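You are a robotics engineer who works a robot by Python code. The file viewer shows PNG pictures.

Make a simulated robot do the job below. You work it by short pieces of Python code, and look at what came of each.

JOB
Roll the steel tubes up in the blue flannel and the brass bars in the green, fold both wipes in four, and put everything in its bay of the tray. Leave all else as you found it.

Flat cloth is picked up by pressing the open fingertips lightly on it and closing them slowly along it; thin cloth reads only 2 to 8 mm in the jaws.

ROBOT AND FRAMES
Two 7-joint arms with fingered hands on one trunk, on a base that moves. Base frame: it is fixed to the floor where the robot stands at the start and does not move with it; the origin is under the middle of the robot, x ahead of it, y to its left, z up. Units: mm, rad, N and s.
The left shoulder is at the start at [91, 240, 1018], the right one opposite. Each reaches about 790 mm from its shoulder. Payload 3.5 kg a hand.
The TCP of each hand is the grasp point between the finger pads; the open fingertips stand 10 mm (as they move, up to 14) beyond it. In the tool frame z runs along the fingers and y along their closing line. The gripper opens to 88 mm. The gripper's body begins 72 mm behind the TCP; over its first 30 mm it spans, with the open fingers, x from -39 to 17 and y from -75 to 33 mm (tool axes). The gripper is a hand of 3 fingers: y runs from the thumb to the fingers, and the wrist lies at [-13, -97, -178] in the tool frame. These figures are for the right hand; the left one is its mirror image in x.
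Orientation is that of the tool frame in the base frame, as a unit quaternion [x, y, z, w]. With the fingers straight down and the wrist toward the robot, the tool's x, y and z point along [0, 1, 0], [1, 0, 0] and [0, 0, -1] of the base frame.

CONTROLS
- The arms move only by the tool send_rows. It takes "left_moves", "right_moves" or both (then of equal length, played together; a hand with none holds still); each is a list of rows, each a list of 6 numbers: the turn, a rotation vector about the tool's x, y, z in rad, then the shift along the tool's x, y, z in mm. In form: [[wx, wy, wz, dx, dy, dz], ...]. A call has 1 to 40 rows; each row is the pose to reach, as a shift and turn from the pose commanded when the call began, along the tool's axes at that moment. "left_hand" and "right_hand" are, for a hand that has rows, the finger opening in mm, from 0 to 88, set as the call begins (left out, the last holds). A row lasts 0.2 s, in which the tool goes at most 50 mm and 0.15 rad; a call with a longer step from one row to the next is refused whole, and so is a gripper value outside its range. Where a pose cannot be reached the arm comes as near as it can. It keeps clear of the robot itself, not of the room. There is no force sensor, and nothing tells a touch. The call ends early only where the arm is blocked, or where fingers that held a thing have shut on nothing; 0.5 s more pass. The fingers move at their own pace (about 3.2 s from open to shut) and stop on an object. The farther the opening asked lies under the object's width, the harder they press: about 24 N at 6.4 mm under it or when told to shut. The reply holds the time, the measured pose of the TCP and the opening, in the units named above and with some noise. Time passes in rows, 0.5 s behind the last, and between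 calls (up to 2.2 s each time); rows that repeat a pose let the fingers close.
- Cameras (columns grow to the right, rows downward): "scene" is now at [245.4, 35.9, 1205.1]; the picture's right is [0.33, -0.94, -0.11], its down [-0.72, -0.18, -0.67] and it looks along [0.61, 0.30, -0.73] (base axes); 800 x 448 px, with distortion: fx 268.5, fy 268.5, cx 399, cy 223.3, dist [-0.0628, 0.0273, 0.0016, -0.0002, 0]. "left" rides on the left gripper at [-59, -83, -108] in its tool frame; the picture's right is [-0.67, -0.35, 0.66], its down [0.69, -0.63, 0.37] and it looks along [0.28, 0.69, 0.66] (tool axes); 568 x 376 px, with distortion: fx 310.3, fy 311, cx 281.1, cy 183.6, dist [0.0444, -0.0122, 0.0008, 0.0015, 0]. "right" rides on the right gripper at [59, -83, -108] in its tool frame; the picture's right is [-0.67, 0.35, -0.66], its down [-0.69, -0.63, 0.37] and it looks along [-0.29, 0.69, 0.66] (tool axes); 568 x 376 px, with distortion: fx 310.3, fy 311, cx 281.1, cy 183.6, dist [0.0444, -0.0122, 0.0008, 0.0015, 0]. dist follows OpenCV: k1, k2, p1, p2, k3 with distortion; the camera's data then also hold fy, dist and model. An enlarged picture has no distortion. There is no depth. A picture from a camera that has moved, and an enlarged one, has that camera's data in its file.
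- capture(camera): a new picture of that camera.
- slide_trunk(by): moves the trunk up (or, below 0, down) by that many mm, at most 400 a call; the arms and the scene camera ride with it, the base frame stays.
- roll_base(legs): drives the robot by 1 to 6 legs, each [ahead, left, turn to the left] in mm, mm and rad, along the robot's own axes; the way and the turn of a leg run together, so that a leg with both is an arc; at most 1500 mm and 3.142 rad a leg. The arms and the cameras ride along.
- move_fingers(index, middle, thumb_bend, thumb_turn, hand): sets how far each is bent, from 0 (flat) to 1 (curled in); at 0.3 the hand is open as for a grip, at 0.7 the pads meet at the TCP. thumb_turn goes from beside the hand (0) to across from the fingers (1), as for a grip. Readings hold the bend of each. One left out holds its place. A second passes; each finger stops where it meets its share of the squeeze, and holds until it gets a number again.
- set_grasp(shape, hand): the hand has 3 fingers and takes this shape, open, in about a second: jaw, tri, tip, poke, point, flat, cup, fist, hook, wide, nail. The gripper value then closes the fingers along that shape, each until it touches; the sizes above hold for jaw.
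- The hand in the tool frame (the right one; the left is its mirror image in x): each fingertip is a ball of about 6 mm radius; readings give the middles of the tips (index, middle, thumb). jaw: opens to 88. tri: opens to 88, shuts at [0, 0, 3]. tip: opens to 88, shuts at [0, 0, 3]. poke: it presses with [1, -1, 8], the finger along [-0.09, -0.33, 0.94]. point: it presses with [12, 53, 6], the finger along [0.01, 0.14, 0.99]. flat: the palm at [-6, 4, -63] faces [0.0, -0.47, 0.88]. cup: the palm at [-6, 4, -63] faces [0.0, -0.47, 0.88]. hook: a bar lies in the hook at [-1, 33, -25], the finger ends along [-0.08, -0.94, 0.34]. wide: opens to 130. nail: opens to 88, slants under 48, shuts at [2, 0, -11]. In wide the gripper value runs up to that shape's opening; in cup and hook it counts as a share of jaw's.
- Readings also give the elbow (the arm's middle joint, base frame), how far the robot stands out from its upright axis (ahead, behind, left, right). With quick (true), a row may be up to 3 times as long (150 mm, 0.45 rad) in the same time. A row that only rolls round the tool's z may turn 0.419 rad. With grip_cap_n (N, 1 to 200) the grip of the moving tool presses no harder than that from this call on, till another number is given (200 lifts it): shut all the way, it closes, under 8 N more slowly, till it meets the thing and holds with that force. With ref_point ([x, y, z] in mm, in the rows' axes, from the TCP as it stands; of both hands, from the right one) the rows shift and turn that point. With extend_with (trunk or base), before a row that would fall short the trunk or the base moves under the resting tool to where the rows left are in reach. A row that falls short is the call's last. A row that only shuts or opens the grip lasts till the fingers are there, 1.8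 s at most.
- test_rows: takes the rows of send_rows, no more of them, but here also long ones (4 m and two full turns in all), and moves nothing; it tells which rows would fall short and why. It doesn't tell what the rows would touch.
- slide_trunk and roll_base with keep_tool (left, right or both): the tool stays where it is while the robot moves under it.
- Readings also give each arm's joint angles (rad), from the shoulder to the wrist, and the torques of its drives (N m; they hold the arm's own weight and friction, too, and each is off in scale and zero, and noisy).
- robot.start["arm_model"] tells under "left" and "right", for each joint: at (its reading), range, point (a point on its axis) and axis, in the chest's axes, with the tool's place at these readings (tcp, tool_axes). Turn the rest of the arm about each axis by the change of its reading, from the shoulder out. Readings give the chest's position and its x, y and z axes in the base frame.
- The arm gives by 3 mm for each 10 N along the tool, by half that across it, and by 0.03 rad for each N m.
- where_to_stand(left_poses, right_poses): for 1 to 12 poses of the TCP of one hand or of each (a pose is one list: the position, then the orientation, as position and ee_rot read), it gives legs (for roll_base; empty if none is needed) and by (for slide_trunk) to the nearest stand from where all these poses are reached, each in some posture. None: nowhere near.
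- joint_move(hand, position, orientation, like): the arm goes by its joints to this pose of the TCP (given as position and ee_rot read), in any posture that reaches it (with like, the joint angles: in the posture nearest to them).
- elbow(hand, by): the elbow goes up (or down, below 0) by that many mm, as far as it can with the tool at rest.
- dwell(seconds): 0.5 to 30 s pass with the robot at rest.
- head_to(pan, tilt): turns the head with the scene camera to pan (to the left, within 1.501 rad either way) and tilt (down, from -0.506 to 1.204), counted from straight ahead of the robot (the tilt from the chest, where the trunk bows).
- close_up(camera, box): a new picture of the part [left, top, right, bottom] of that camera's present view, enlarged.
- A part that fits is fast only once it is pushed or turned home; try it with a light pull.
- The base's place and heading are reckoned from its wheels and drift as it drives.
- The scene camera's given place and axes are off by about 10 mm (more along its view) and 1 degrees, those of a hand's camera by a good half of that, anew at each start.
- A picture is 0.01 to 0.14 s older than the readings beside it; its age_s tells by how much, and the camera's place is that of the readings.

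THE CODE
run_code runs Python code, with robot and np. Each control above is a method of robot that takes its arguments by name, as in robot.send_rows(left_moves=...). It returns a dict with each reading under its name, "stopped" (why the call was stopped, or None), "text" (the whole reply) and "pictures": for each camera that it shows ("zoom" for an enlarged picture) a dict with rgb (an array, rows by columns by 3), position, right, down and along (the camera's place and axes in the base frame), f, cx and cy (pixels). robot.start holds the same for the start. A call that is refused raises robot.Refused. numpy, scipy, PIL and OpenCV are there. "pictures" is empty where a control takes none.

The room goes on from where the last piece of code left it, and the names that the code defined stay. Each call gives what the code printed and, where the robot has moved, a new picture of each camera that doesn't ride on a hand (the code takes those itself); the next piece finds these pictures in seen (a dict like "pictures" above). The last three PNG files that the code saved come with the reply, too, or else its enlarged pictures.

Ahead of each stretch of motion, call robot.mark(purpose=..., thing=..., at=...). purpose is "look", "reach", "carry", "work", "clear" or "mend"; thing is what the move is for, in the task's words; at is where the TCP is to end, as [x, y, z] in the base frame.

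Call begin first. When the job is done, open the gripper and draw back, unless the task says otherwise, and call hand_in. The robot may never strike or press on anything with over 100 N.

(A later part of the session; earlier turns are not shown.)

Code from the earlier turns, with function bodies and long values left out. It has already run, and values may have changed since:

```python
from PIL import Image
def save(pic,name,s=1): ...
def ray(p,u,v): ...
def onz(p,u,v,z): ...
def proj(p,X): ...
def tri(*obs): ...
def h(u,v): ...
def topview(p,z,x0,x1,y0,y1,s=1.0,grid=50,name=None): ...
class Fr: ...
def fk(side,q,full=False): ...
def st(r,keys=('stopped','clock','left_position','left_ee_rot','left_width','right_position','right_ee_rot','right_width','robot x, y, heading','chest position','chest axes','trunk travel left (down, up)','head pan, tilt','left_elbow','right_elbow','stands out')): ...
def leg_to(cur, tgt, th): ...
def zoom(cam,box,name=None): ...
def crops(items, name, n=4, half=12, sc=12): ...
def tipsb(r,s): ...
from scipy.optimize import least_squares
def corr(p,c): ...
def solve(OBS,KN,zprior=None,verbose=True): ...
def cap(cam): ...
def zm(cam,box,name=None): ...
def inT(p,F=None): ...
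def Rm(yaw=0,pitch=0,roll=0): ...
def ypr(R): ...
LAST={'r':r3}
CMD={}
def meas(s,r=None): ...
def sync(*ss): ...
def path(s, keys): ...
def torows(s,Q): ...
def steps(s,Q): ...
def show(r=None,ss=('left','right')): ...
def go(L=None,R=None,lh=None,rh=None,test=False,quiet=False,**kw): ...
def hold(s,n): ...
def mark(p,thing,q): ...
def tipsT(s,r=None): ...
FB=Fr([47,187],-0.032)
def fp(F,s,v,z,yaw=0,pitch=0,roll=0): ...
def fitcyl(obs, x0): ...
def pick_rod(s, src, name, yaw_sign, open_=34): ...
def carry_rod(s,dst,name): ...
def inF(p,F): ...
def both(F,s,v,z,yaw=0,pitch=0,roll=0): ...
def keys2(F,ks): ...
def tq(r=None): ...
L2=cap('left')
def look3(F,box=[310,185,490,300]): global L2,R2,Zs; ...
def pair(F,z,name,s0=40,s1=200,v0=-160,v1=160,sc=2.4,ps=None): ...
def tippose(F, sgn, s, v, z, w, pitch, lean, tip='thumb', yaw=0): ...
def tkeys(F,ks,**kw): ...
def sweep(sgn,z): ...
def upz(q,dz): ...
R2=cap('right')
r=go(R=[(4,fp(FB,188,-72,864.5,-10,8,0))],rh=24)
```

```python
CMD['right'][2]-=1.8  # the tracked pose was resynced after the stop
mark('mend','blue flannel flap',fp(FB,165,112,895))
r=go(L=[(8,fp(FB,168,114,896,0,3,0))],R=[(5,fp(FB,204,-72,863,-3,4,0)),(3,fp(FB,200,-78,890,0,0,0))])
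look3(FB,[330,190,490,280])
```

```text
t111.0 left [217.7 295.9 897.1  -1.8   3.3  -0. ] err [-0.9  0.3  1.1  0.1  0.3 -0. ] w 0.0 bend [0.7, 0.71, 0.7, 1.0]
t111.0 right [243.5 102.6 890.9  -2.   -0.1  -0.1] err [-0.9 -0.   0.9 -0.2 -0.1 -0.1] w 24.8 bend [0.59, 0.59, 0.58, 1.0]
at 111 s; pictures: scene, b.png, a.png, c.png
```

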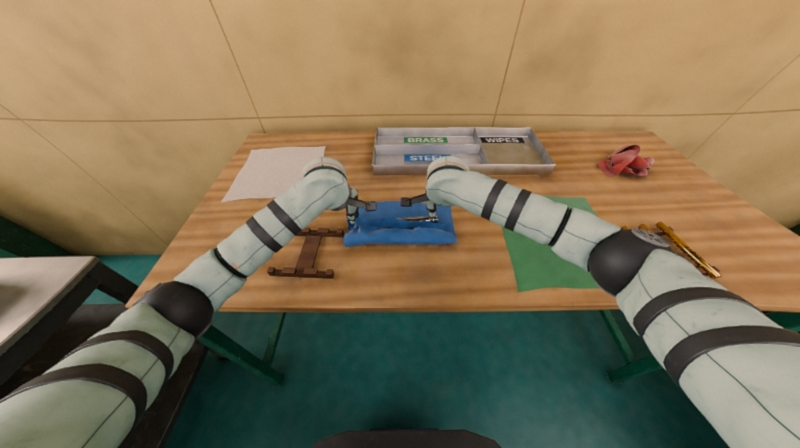

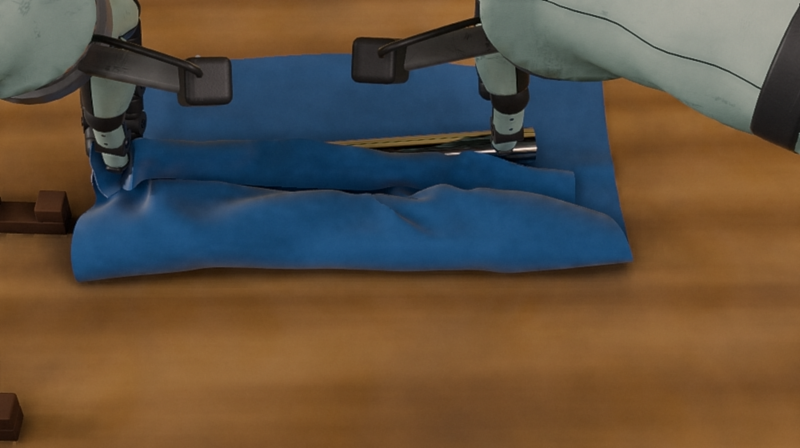

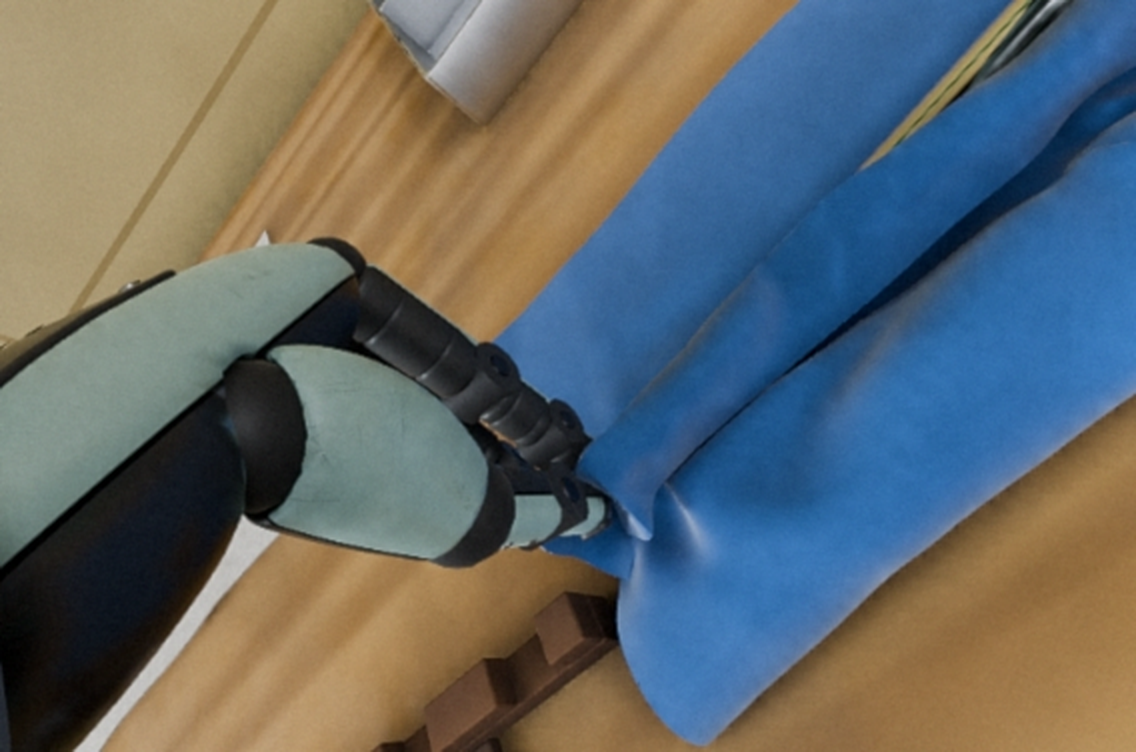

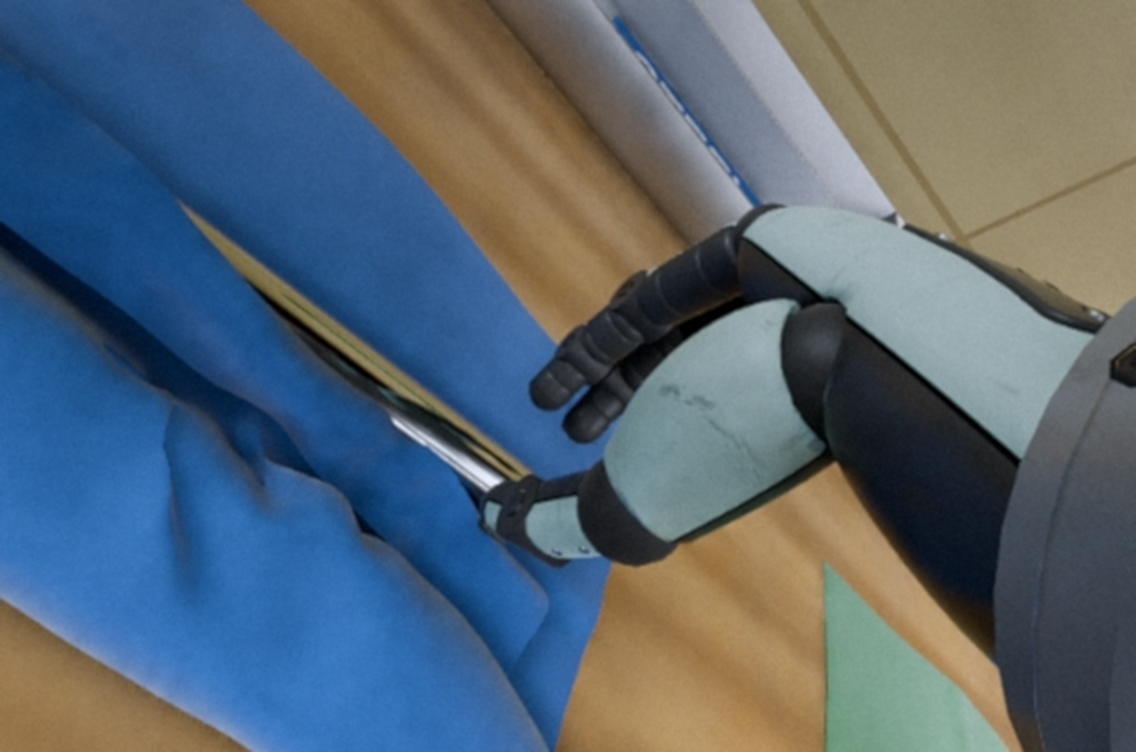

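```python
r=go(L=[(8,fp(FB,135,116,925,0,0,0))],R=[(8,fp(FB,165,-100,915,0,0,0))],rh=40)
look3(FB,[330,180,490,280])
```

```text
t112.9 left [184.8 298.7 925.9  -1.8   0.    0. ] err [-0.9  0.1  0.9  0.1  0.   0. ] w 0.0 bend [0.7, 0.71, 0.7, 1.0]
t112.9 right [208.   82.1 916.3  -2.   -0.2  -0. ] err [-0.7  0.3  1.3 -0.2 -0.2 -0. ] w 38.9 bend [0.52, 0.51, 0.55, 1.0]
at 115 s; pictures: scene, b.png, a.png, c.png
```

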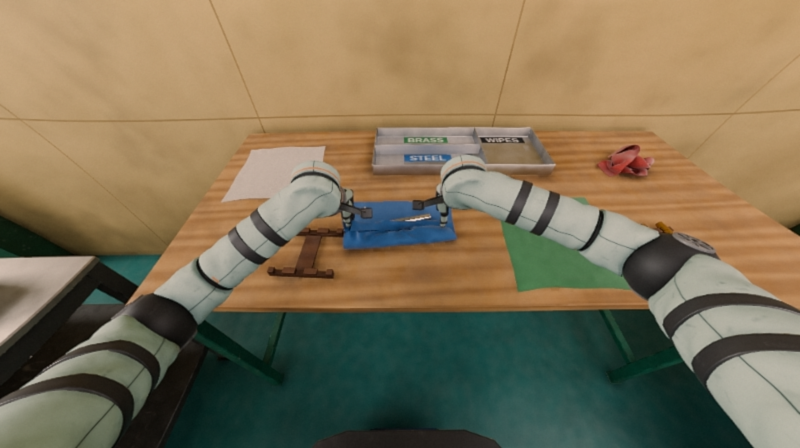

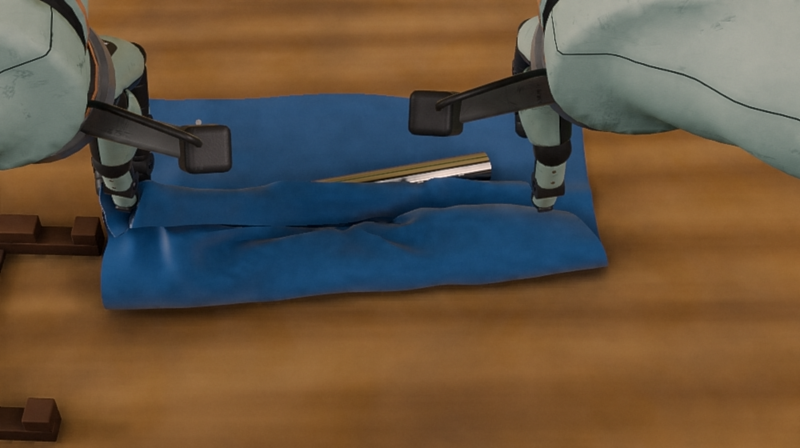

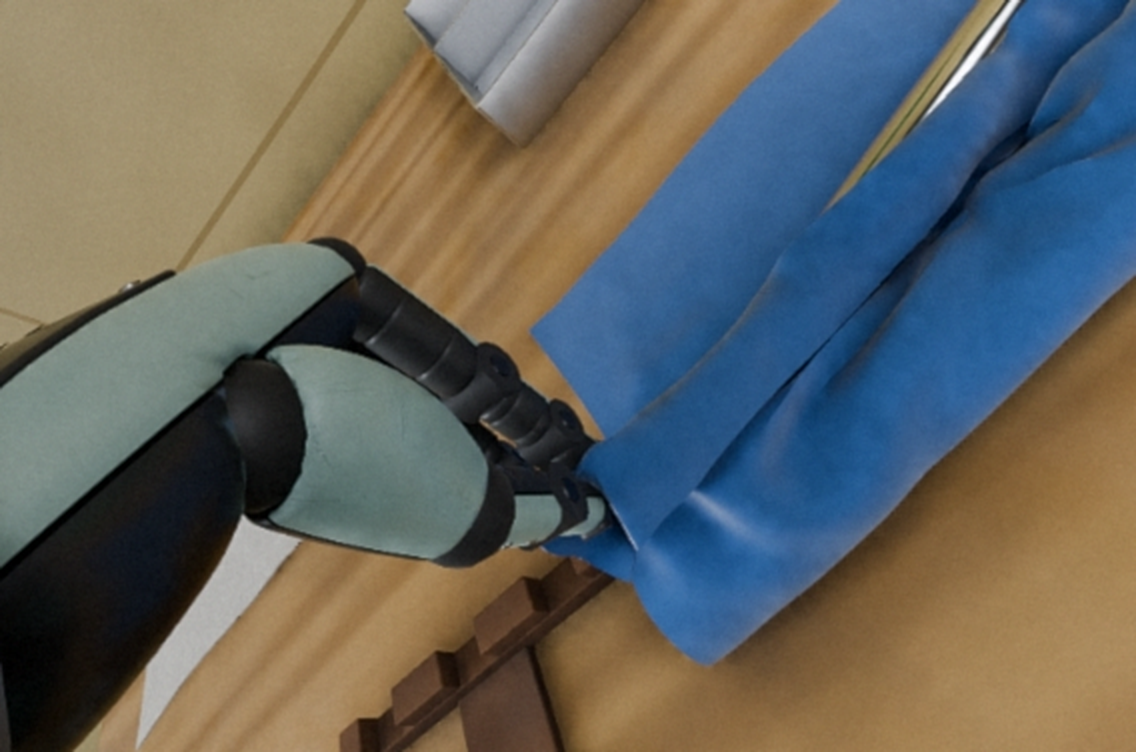

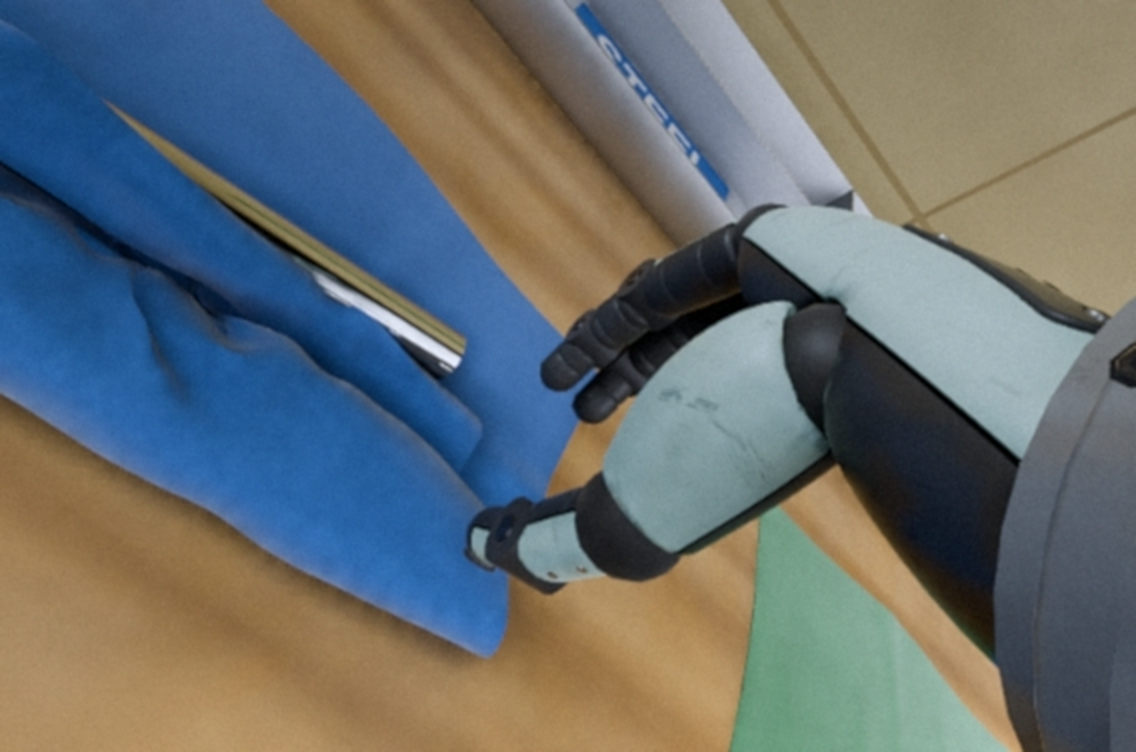

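```python
r=go(L=[(5,fp(FB,85,108,922,0,-5,0)),(5,fp(FB,42,104,885,0,-8,0))],R=[(10,fp(FB,140,-95,918,0,5,0))]);tq()
look3(FB,[320,190,490,305])
```

```text
t117.4 left [ 91.5 289.7 886.4  -1.7  -7.7   0. ] err [-0.8  0.1  1.4  0.2  0.3  0. ] w 0.0 bend [0.7, 0.71, 0.7, 1.0]
t117.4 right [182.8  87.4 919.4  -2.    4.6  -0.2] err [-1.1 -0.1  1.4 -0.2 -0.4 -0.2] w 38.9 bend [0.52, 0.51, 0.55, 1.0]
[6.22, 2.42, 5.42, 4.52, -0.07, 0.01, 0.09] [13.56, 2.29, 6.02, 1.83, -0.16, 0.08, 0.05]
at 118 s; pictures: scene, b.png, a.png, c.png
```

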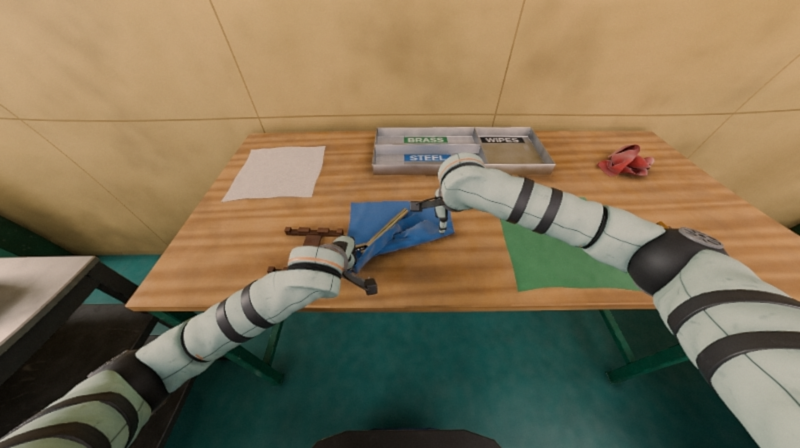

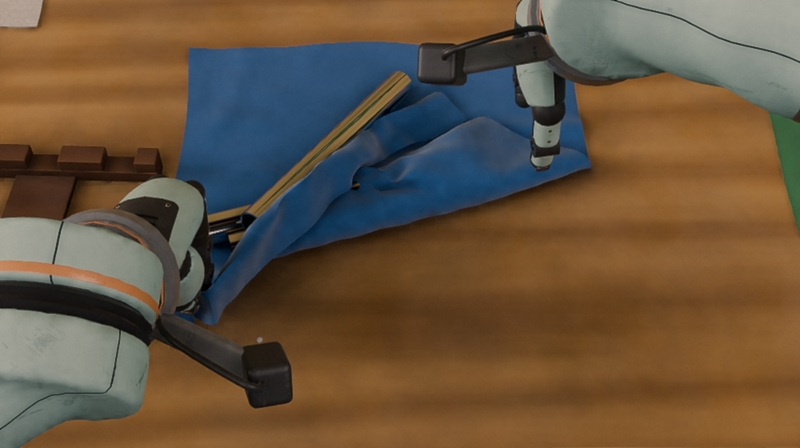

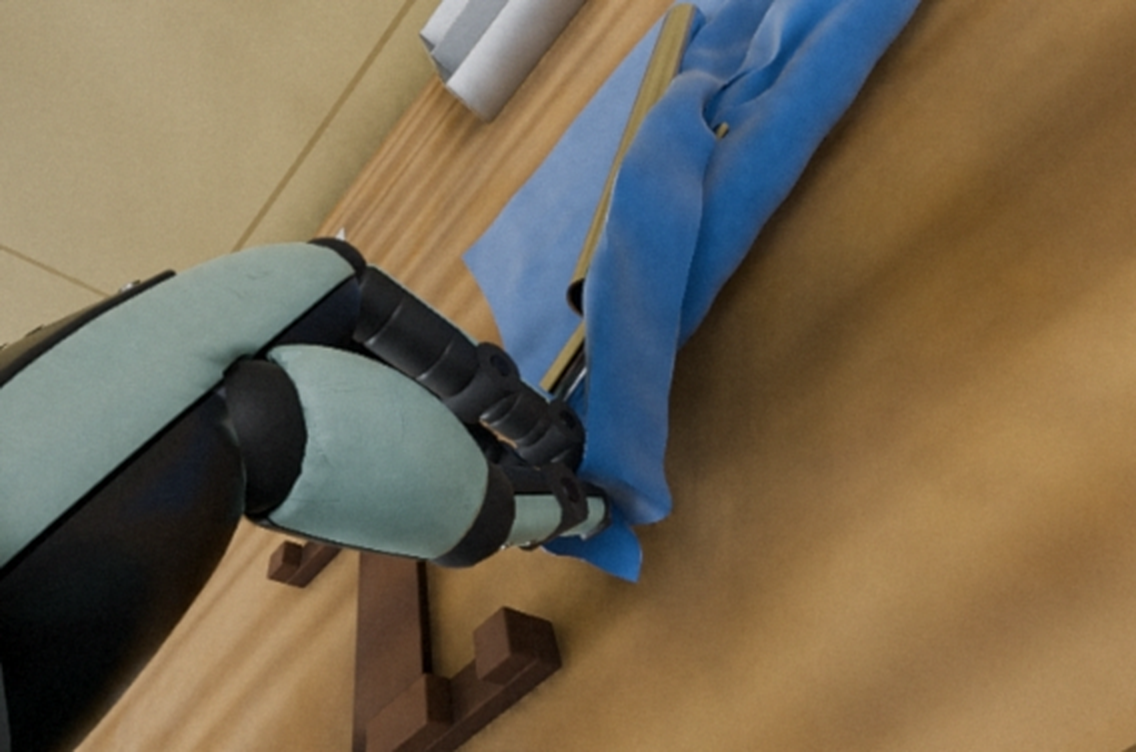

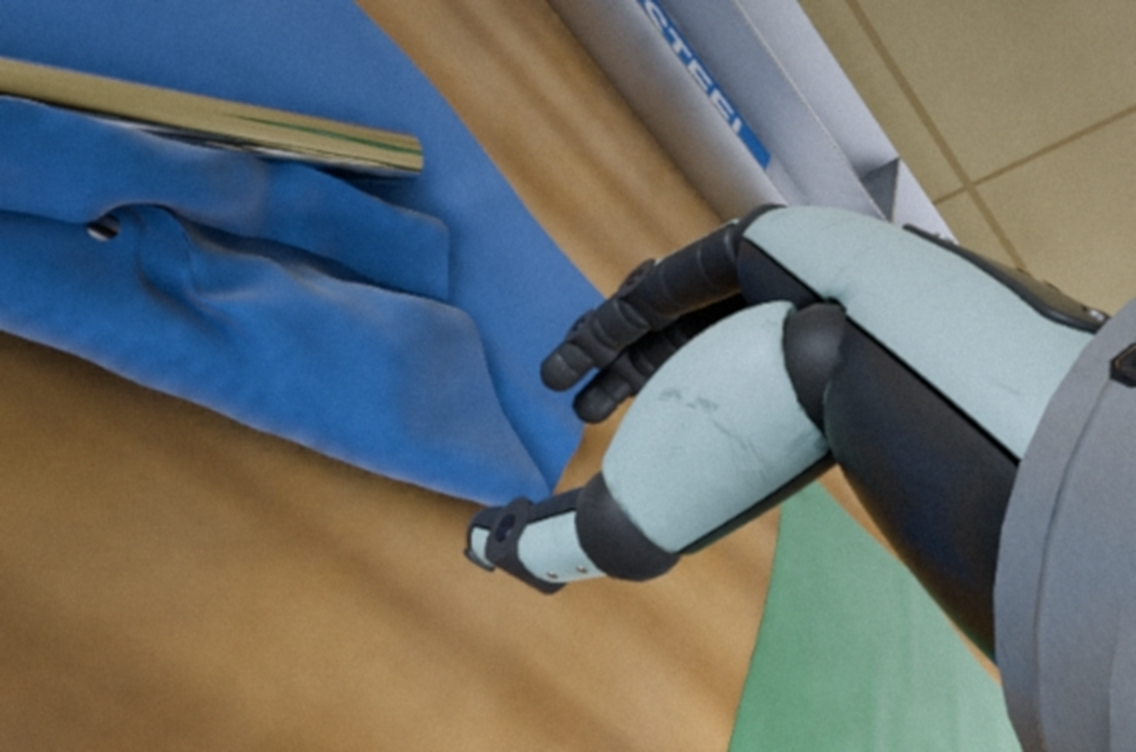

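```python
za=zm('right',[0,60,170,175]);zb=zm('left',[290,10,440,130])
Image.fromarray(np.hstack([za['rgb'],zb['rgb']]).astype(np.uint8)).save('a.png')
zs=zm('scene',[335,192,470,280],'b.png')
Image.fromarray(np.hstack([topview(inF(p,FB),862,20,300,-160,160,2.3,20) for p in (zs,R2)])).save('c.png')
```

```text
at 118 s; pictures: a.png, b.png, c.png
```

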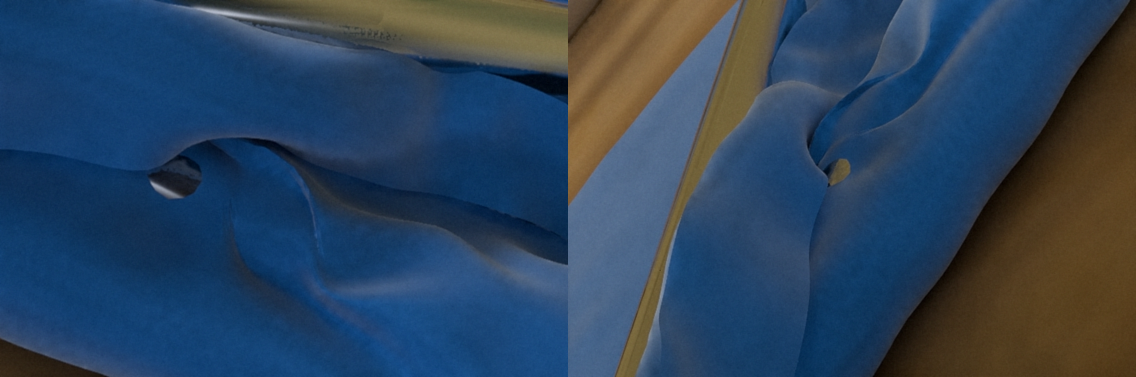

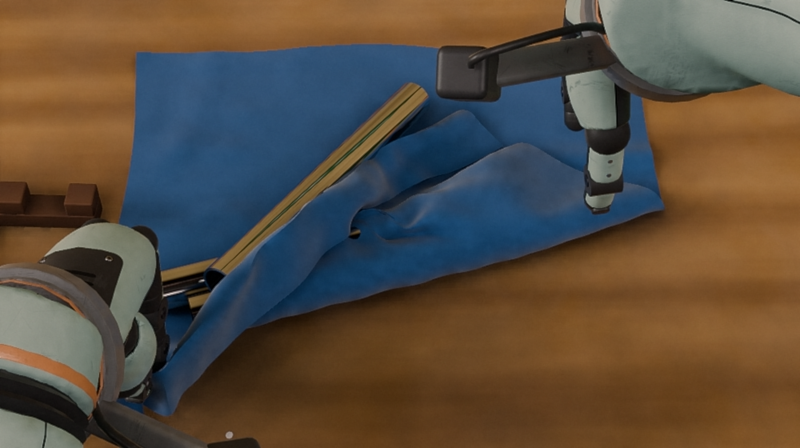

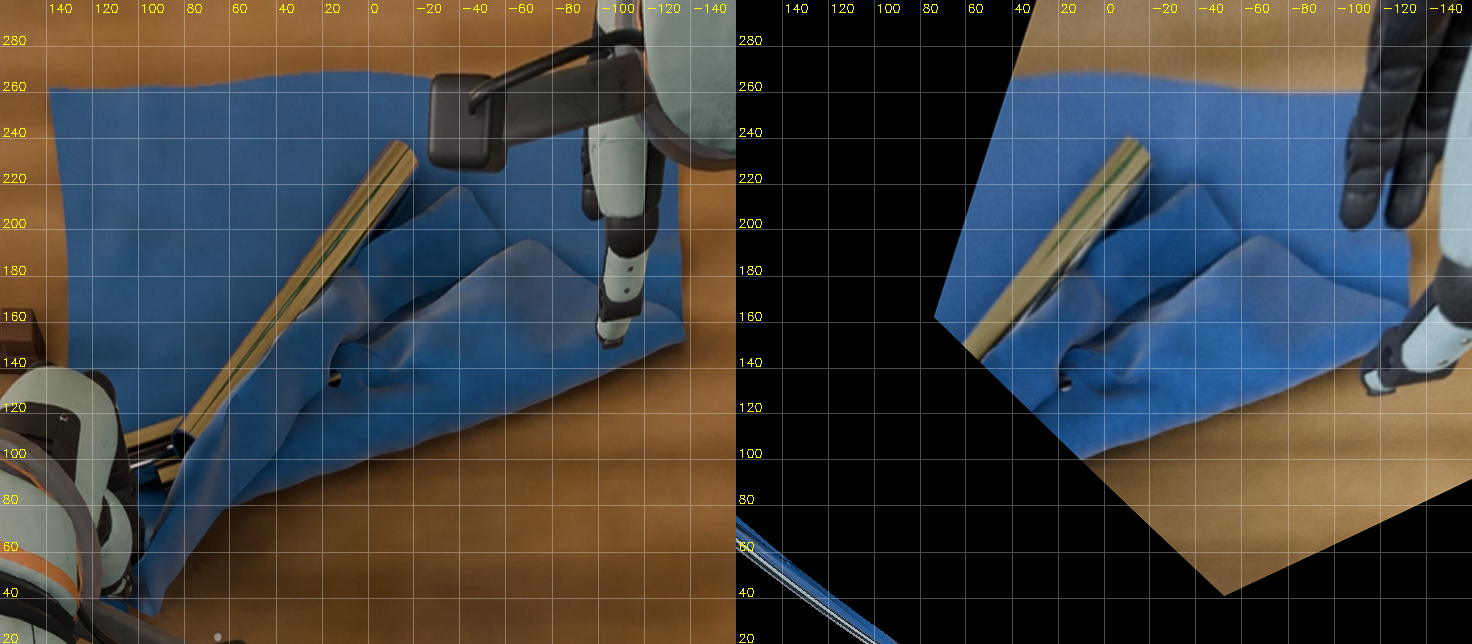

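```python
zl=zm('left',[250,100,350,220],'a.png');zr=zm('right',[130,50,260,165],'c.png')
Lf,Rf,Sf=inF(L2,FB),inF(R2,FB),inF(zs,FB)
print('t3 left',tri((Lf,*h(579,297)),(Sf,214,273)))
print('t3 right',tri((Rf,*h(420,158)),(Sf,420,94),(Lf,*h(686,12))))
print('spot',tri((Rf,*h(103,230)),(Sf,355,234),(Lf,*h(722,131))))
print('corner',tri((Rf,*h(447,223)),(Sf,468,111)))
print('bulge',tri((Rf,*h(468,314)),(Sf,525,144)))
print('fold end',tri((Rf,*h(552,492)),(Sf,663,210)))
print('far left',tri((Lf,*h(463,257)),(Sf,136,52)))
print(Lf['position'],Rf['position'])
zs2=zm('scene',[345,200,425,262],'b.png')
```

```text
t3 left (array([ 87.7,  75.9, 891.7]), [0.8, 0.8])
t3 right (array([229.3, -18.1, 864.7]), [2.0, 1.3, 1.2])
spot (array([129.3,  14.2, 869.4]), [0.3, 0.8, 0.5])
corner (array([185. , -40.4, 898.5]), [1.6, 1.6])
bulge (array([231.6, -75.8, 820.7]), [0.8, 0.8])
fold end (array([ 184.5, -148.1,  827.2]), [4.0, 4.0])
far left (array([270.9, 141.5, 852.9]), [0.2, 0.2])
[-59.3  42.7 983.3] [  53.9  -38.4 1039.6]
at 118 s; pictures: a.png, c.png, b.png
```

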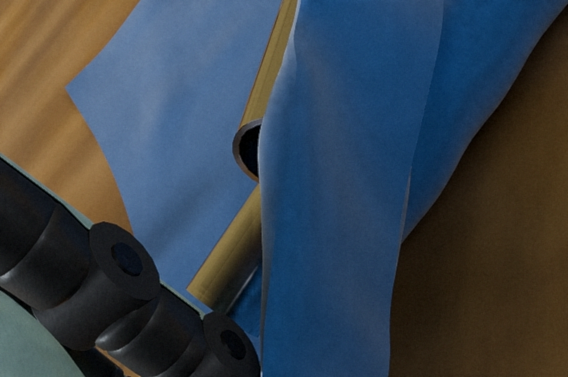

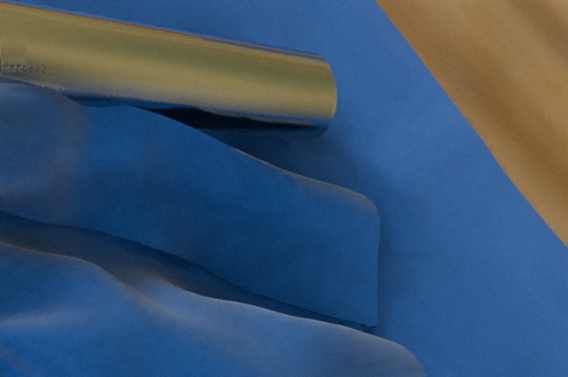

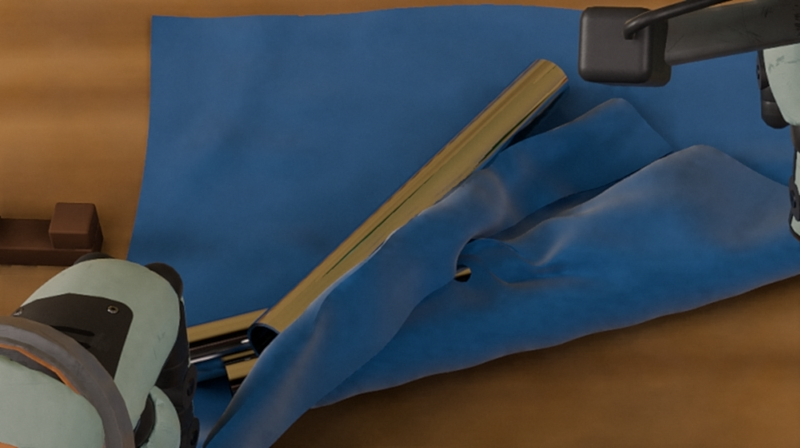

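```python
e0=np.array([229.5,-17.5,862.5]);e1=np.array([87.7,75.9,891.7]);ax3=(e1-e0)/np.linalg.norm(e1-e0);print(np.linalg.norm(e1-e0))
g=e0+24*ax3;print(g)
qr=fp(FB,g[0],g[1],g[2]+0.5,56.5,0,9)
mark('mend','steel tube 3',qr)
r=go(R=[(11,upz(qr,24))],rh=25)
print(FB.t(tipsT('right')))
R2=cap('right');save(R2,'a.png',2);zs=zm('scene',[345,185,465,262],'b.png')
```

```text
172.28882726398717
[209.7  -4.5 866.6]
t121.7 right [255.2 175.8 892.1  54.9  -0.1   8.7] err [-1.3 -0.   1.   0.2 -0.1 -0.3] w 24.4 bend [0.59, 0.59, 0.58, 1.0]
[[213.3  14.  889.2]
 [225.8   6.2 888.4]
 [197.7 -21.  890.3]]
at 122 s; pictures: scene, a.png, b.png
```

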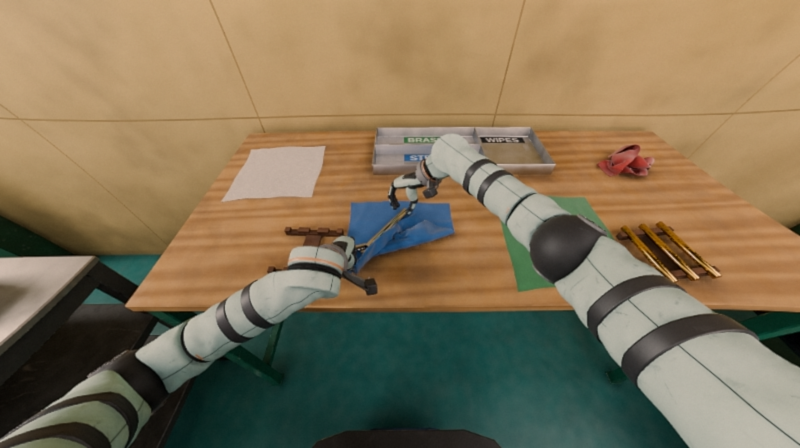

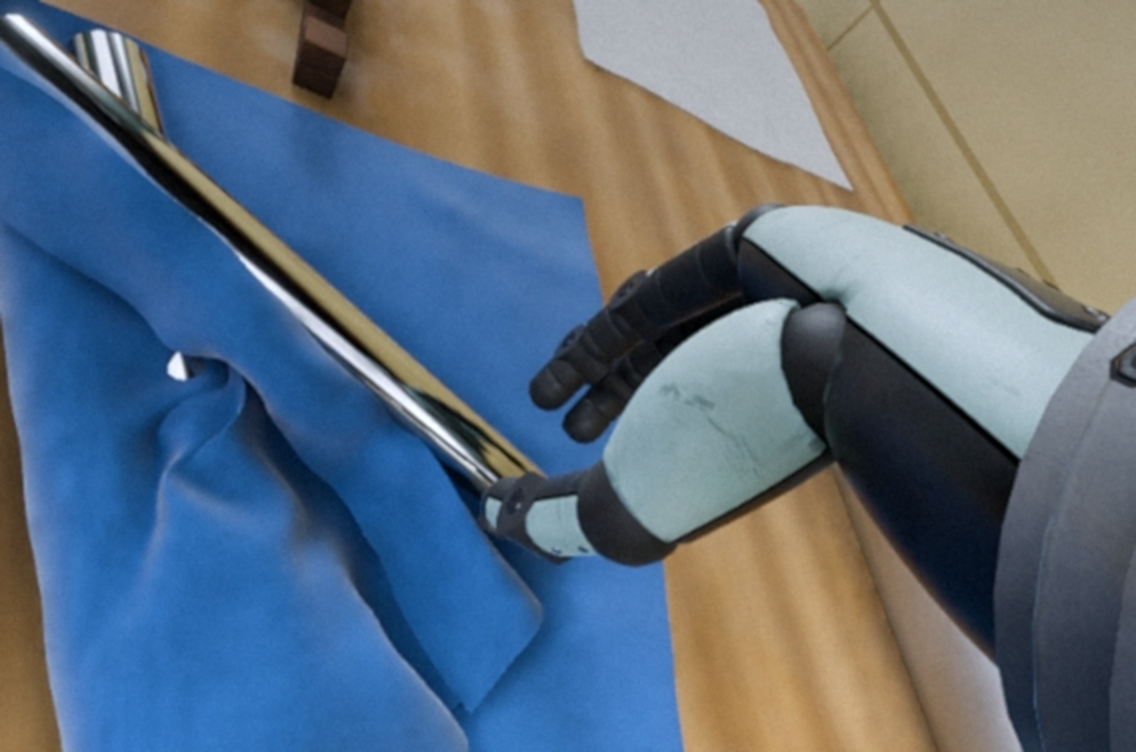

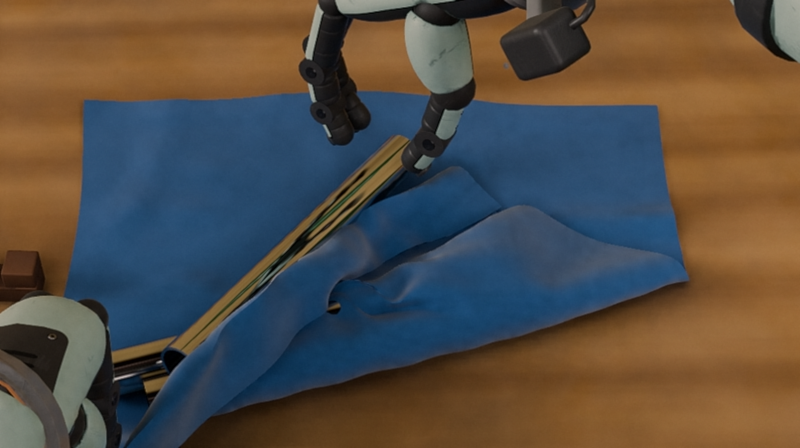

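```python
def fitline(obs,a0,b0,r=9.0):
    a0=np.array(a0,float);b0=np.array(b0,float);d=(b0-a0)/np.linalg.norm(b0-a0);n1=np.cross([0,0,1],d);n1/=np.linalg.norm(n1);n2=np.cross(d,n1)
    def ab(x): return a0+x[0]*n1+x[1]*n2,b0+x[2]*n1+x[3]*n2
    def f(x):
        a,b=ab(x);d=(b-a)/np.linalg.norm(b-a);o_=[]
        for P,u,v in obs:
            o,w=ray(P,u,v);n=np.cross(w,d);n/=np.linalg.norm(n);o_.append(abs((o-a)@n)-r)
        return np.r_[o_,x*0.03]
    s=least_squares(f,np.zeros(4));return ab(s.x),f(s.x)[:-4]
Rn,Sn=inF(R2,FB),inF(zs,FB)
obs=[(Rn,*h(172,147)),(Rn,*h(360,312)),(Rn,*h(540,471)),(Sn,390,137),(Sn,280,243),(Sn,170,343),(Rf,*h(10,58)),(Rf,*h(200,95)),(Rf,*h(410,136))]
print(fitline(obs,e0,e1))
print('corner',tri((Rf,*h(447,223)),(Rn,*h(541,607)),(Sf,468,111)))
print('hem corner',tri((Rf,*h(448,300)),(Rn,*h(470,712))))
print('bulge',tri((Rf,*h(468,314)),(Rn,*h(466,742))))
```

```text
((array([229.1, -19.3, 866.4]), array([ 83. ,  67.3, 896.2])), array([ 0.2,  0.5,  0.8,  0.2, -0.7,  0.3, -0.3, -0.3, -0.6]))
corner (array([212.6, -40.2, 871.1]), [0.3, 3.4, 3.4])
hem corner (array([201. , -59.1, 856.3]), [1.3, 1.3])
bulge (array([193.1, -65.4, 868.9]), [1.9, 1.9])
at 122 s; pictures: none, as the robot has not moved
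```

```python
qr=fp(FB,211.3,-3.8,867.5,57.5,0,9)
r=go(R=[(4,qr)])
r=go(R=hold('right',1),rh=0,grip_cap_n=14);print(r['right_fingertips']);tq()
R2=cap('right');save(R2,'a.png',2);zs=zm('scene',[345,185,465,262],'b.png')
```

```text
t123.0 right [256.9 176.8 868.4  55.8  -0.1   9.1] err [-1.2  0.3  0.9  0.2 -0.1  0.1] w 24.4 bend [0.59, 0.59, 0.58, 1.0]
t124.6 right [256.5 176.6 869.3  55.8   0.    9. ] err [-1.6  0.2  1.8  0.2  0.   0. ] w 10.7 bend [0.65, 0.65, 0.63, 1.0]
[[4.7, 10.8, 4.1], [-8.7, 10.8, 3.9], [0.3, -15.1, 3.2]]
[6.37, 2.3, 5.38, 4.51, -0.13, 0.11, 0.11] [15.02, 2.63, 1.73, 2.85, 0.23, 0.16, 0.0]
at 125 s; pictures: scene, a.png, b.png
```

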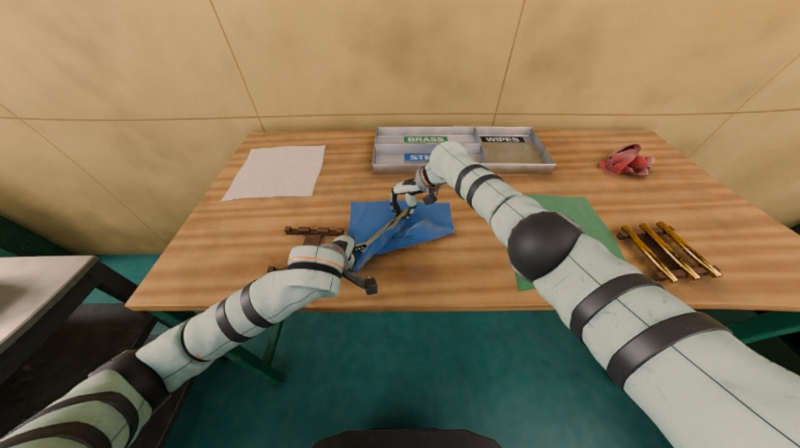

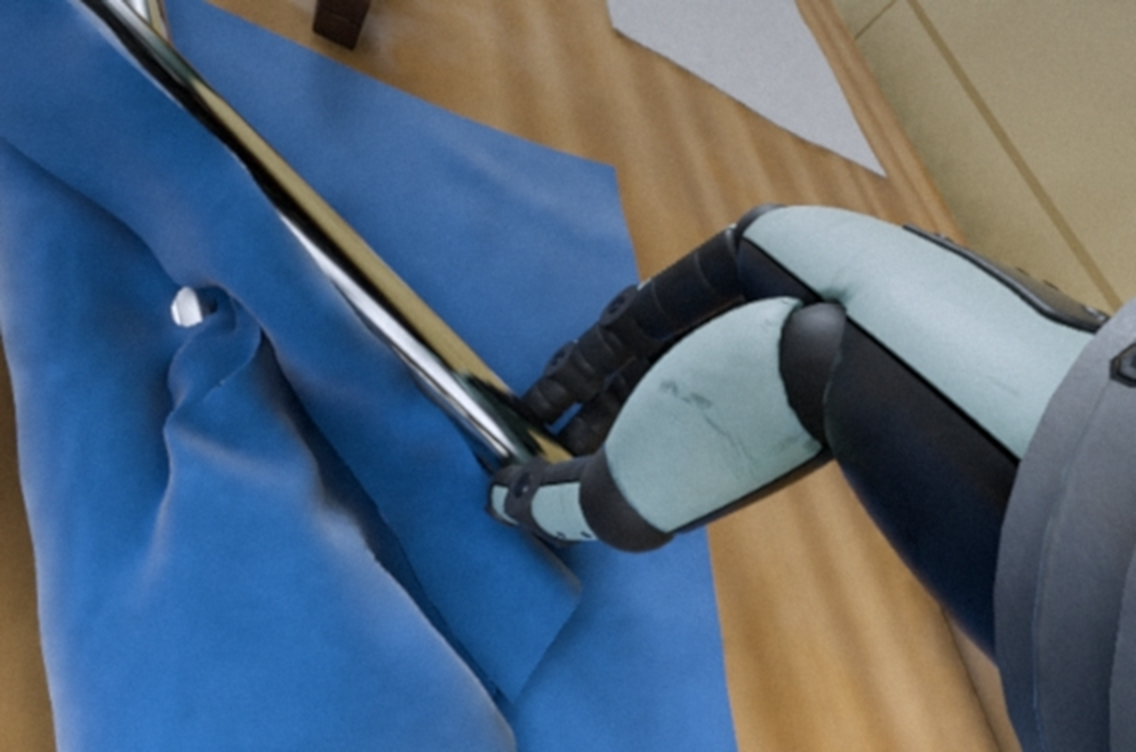

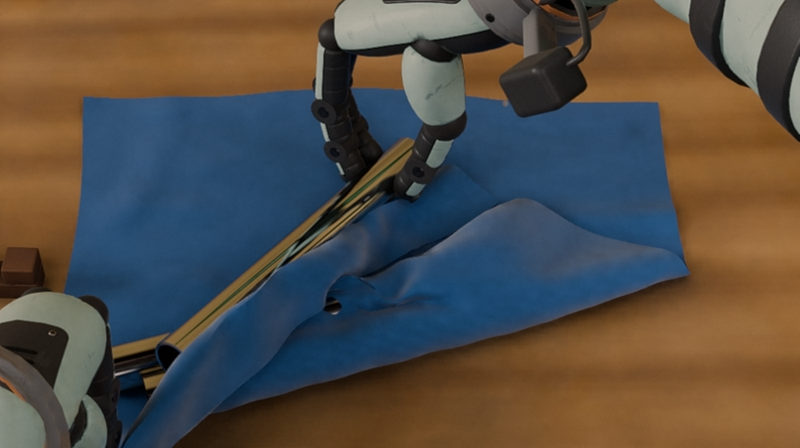

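```python
r=go(R=[(7,fp(FB,211.3+25+4,-3.8-16+6,868,55,0,9))]);print(r['right_fingertips']);tq();show(ss=('left',))
R2=cap('right');save(R2,'a.png',2);zs=zm('scene',[335,185,465,280],'b.png');L2=cap('left');save(L2,'c.png',2)
```

```text
t125.1 right [256.7 176.  869.2  55.8   0.    9. ] err [-30.   10.5   1.2   2.7   0.    0. ] w 10.4 bend [0.65, 0.65, 0.63, 1.0]
[[4.7, 10.8, 4.1], [-8.7, 10.8, 3.9], [0.3, -15.1, 3.2]]
[6.31, 2.11, 5.4, 4.56, -0.13, 0.07, 0.11] [14.75, 2.4, 1.74, 2.32, 0.01, 0.09, 0.01]
t125.1 left [ 91.1 290.  886.5  -1.7  -8.1   0.1] err [-1.2  0.4  1.5  0.2 -0.1  0.1] w 0.0 bend [0.7, 0.71, 0.7, 1.0]
at 128 s; pictures: scene, a.png, b.png, c.png
```

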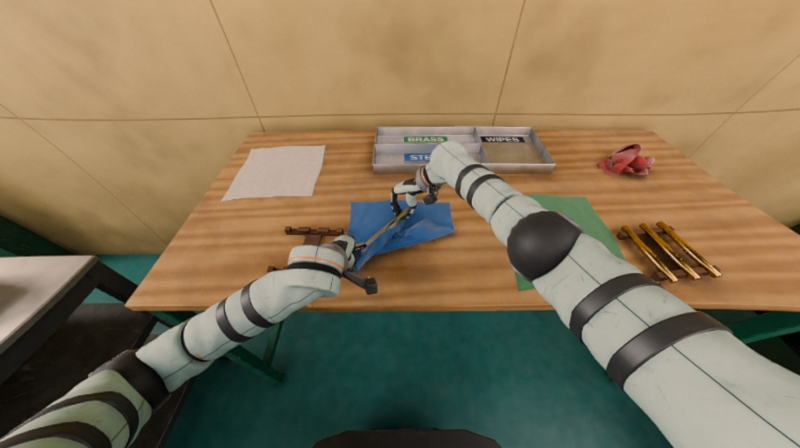

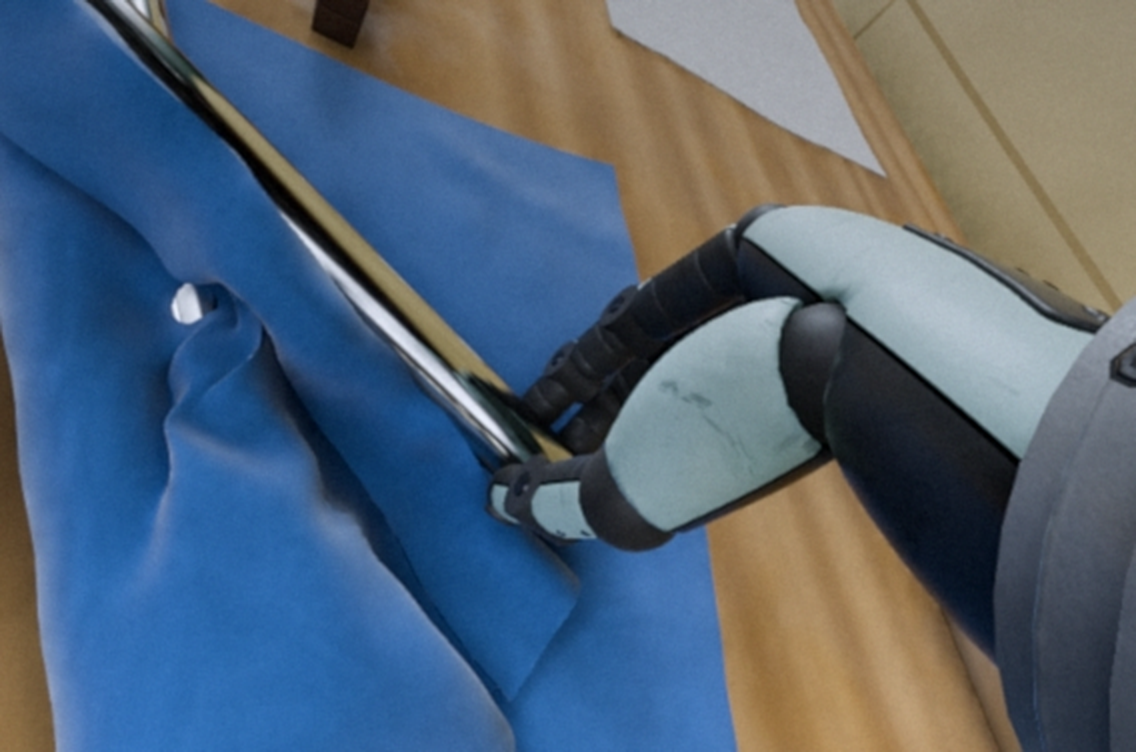

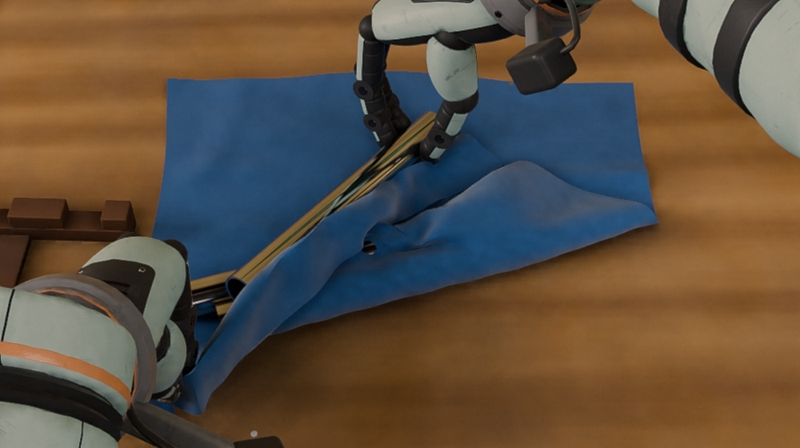

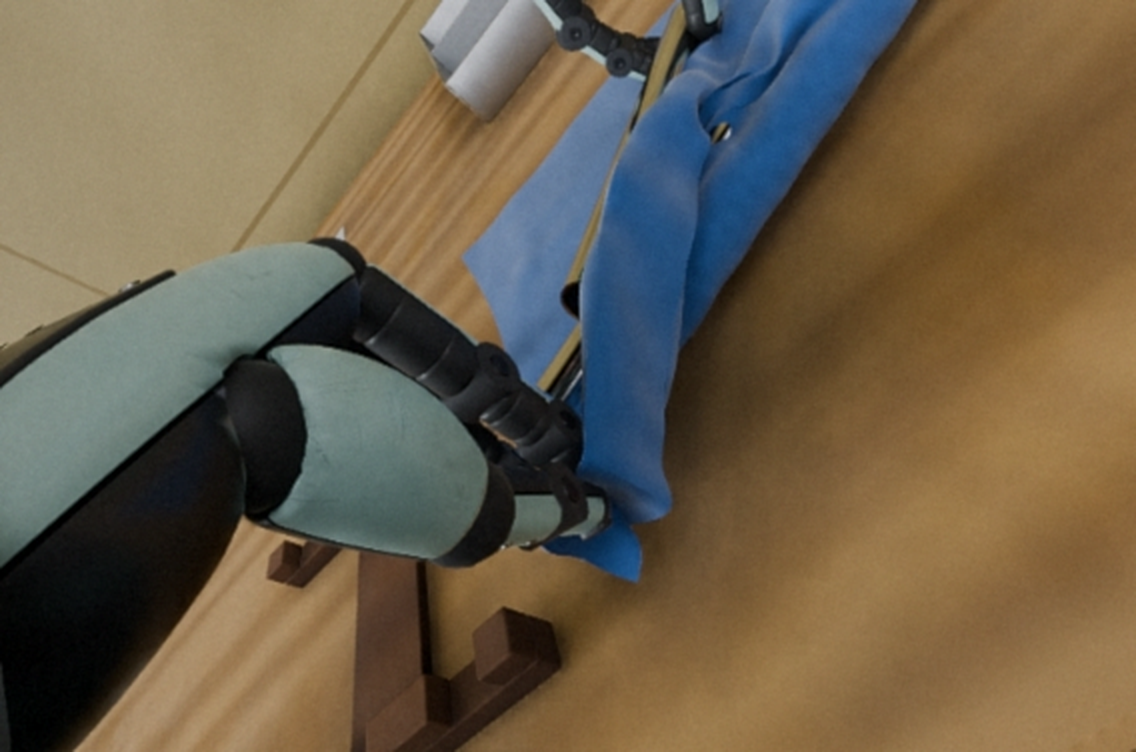

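```python
print(r['text'])
```

```text
clock: 125.1
left_position: [496.1, 544.0, 886.5]
left_ee_rot: [0.598, 0.799, 0.057, 0.042]
left_width: 0.0
left_shape: jaw
left_bend: [0.7, 0.71, 0.7, 1.0]
left_fingertips: [[-5.9, 2.3, 4.4], [10.7, 0.1, 2.1], [-0.3, -5.8, 3.6]]
left_joint angles: [0.637, 0.6, -0.757, 2.096, 0.75, -1.873, 1.632]
left_joint torques: [6.31, 2.11, 5.4, 4.56, -0.13, 0.07, 0.11]
left_elbow: [179.0, 716.0, 971.0]
right_position: [688.9, 486.8, 869.2]
right_ee_rot: [0.14, 0.987, 0.011, -0.078]
right_width: 10.4
right_shape: jaw
right_bend: [0.65, 0.65, 0.63, 1.0]
right_fingertips: [[4.7, 10.8, 4.1], [-8.7, 10.8, 3.9], [0.3, -15.1, 3.2]]
right_joint angles: [1.377, 0.122, -0.668, 0.281, 1.765, -1.183, -0.471]
right_joint torques: [14.75, 2.4, 1.74, 2.32, 0.01, 0.09, 0.01]
right_elbow: [463.0, 229.0, 1110.0]
right hand out of reach, approached as far as the arm can: row 2 (row 2: the arm is stretched; short by 7.0 mm and 0.0 rad)
right joints allow a turn about the tool's z of: [1.571, 0.0]
trunk travel left (down, up): [-259.0, 195.0]
robot x, y, heading: [75.8, 291.0, 0.309]
stands out: [680.0, 260.0, 440.0, 310.0]
chest position: [82.5, 295.8, 1182.7]
chest axes: [[0.9481, 0.2999, -0.1055], [-0.3016, 0.9534, -0.0007], [0.1004, 0.0325, 0.9944]]
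head pan, tilt: [0.0, 0.719]
at 128 s; pictures: none, as the robot has not moved
```

```python
BIAS=np.array([-0.9,0.2,1.2,0,0,0])
def sync(*ss):
    for s in ss or('left','right'): CMD[s]=meas(s)-BIAS
_go=go
def go(*a,**k):
    r=_go(*a,**k)
    if r is not None and ('out of reach' in r['text'] or 'short by' in r['text']):
        print([l for l in r['text'].split('\n') if 'reach' in l or 'short' in l]);sync();raise RuntimeError('short')
    return r
r=robot.roll_base(legs=[[70,0,0]],keep_tool='both');LAST['r']=r;print(r['stopped'],r['robot x, y, heading']);sync();show()
r=go(R=[(7,fp(FB,211.3+25+4,-3.8-16+6,868,55,0,9))]);print(r['right_fingertips']);tq();show(ss=('left',))
R2=cap('right');save(R2,'a.png',2);zs=zm('scene',[325,195,475,305],'b.png');L2=cap('left');save(L2,'c.png',2)
```

```text
None [144.0, 314.2, 0.304]
t132.9 left [ 91.1 289.  886.5  -1.7  -8.1   0.1] err [-0.9  0.2  1.2  0.   0.   0. ] w 0.0 bend [0.7, 0.71, 0.7, 1.0]
t132.9 right [254.9 174.1 869.7  55.5   0.1   8.9] err [-0.9  0.2  1.2  0.   0.   0. ] w 10.0 bend [0.65, 0.65, 0.63, 1.0]
t134.9 right [285.9 165.8 869.2  53.3   0.1   9. ] err [-0.8  0.3  1.2  0.1  0.1  0. ] w 9.6 bend [0.65, 0.65, 0.63, 1.0]
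[[4.1, 9.9, 4.3], [-8.7, 10.8, 3.9], [0.9, -14.9, 3.6]]
[4.38, 1.89, 4.24, 5.52, -0.1, 0.0, 0.1] [14.28, 2.96, 4.15, 2.37, -0.26, 0.39, 0.03]
t134.9 left [ 91.8 289.1 886.2  -1.7  -8.1   0.1] err [-0.1  0.3  0.9  0.   0.   0. ] w 0.0 bend [0.7, 0.71, 0.7, 1.0]
at 135 s; pictures: scene, a.png, b.png, c.png
```

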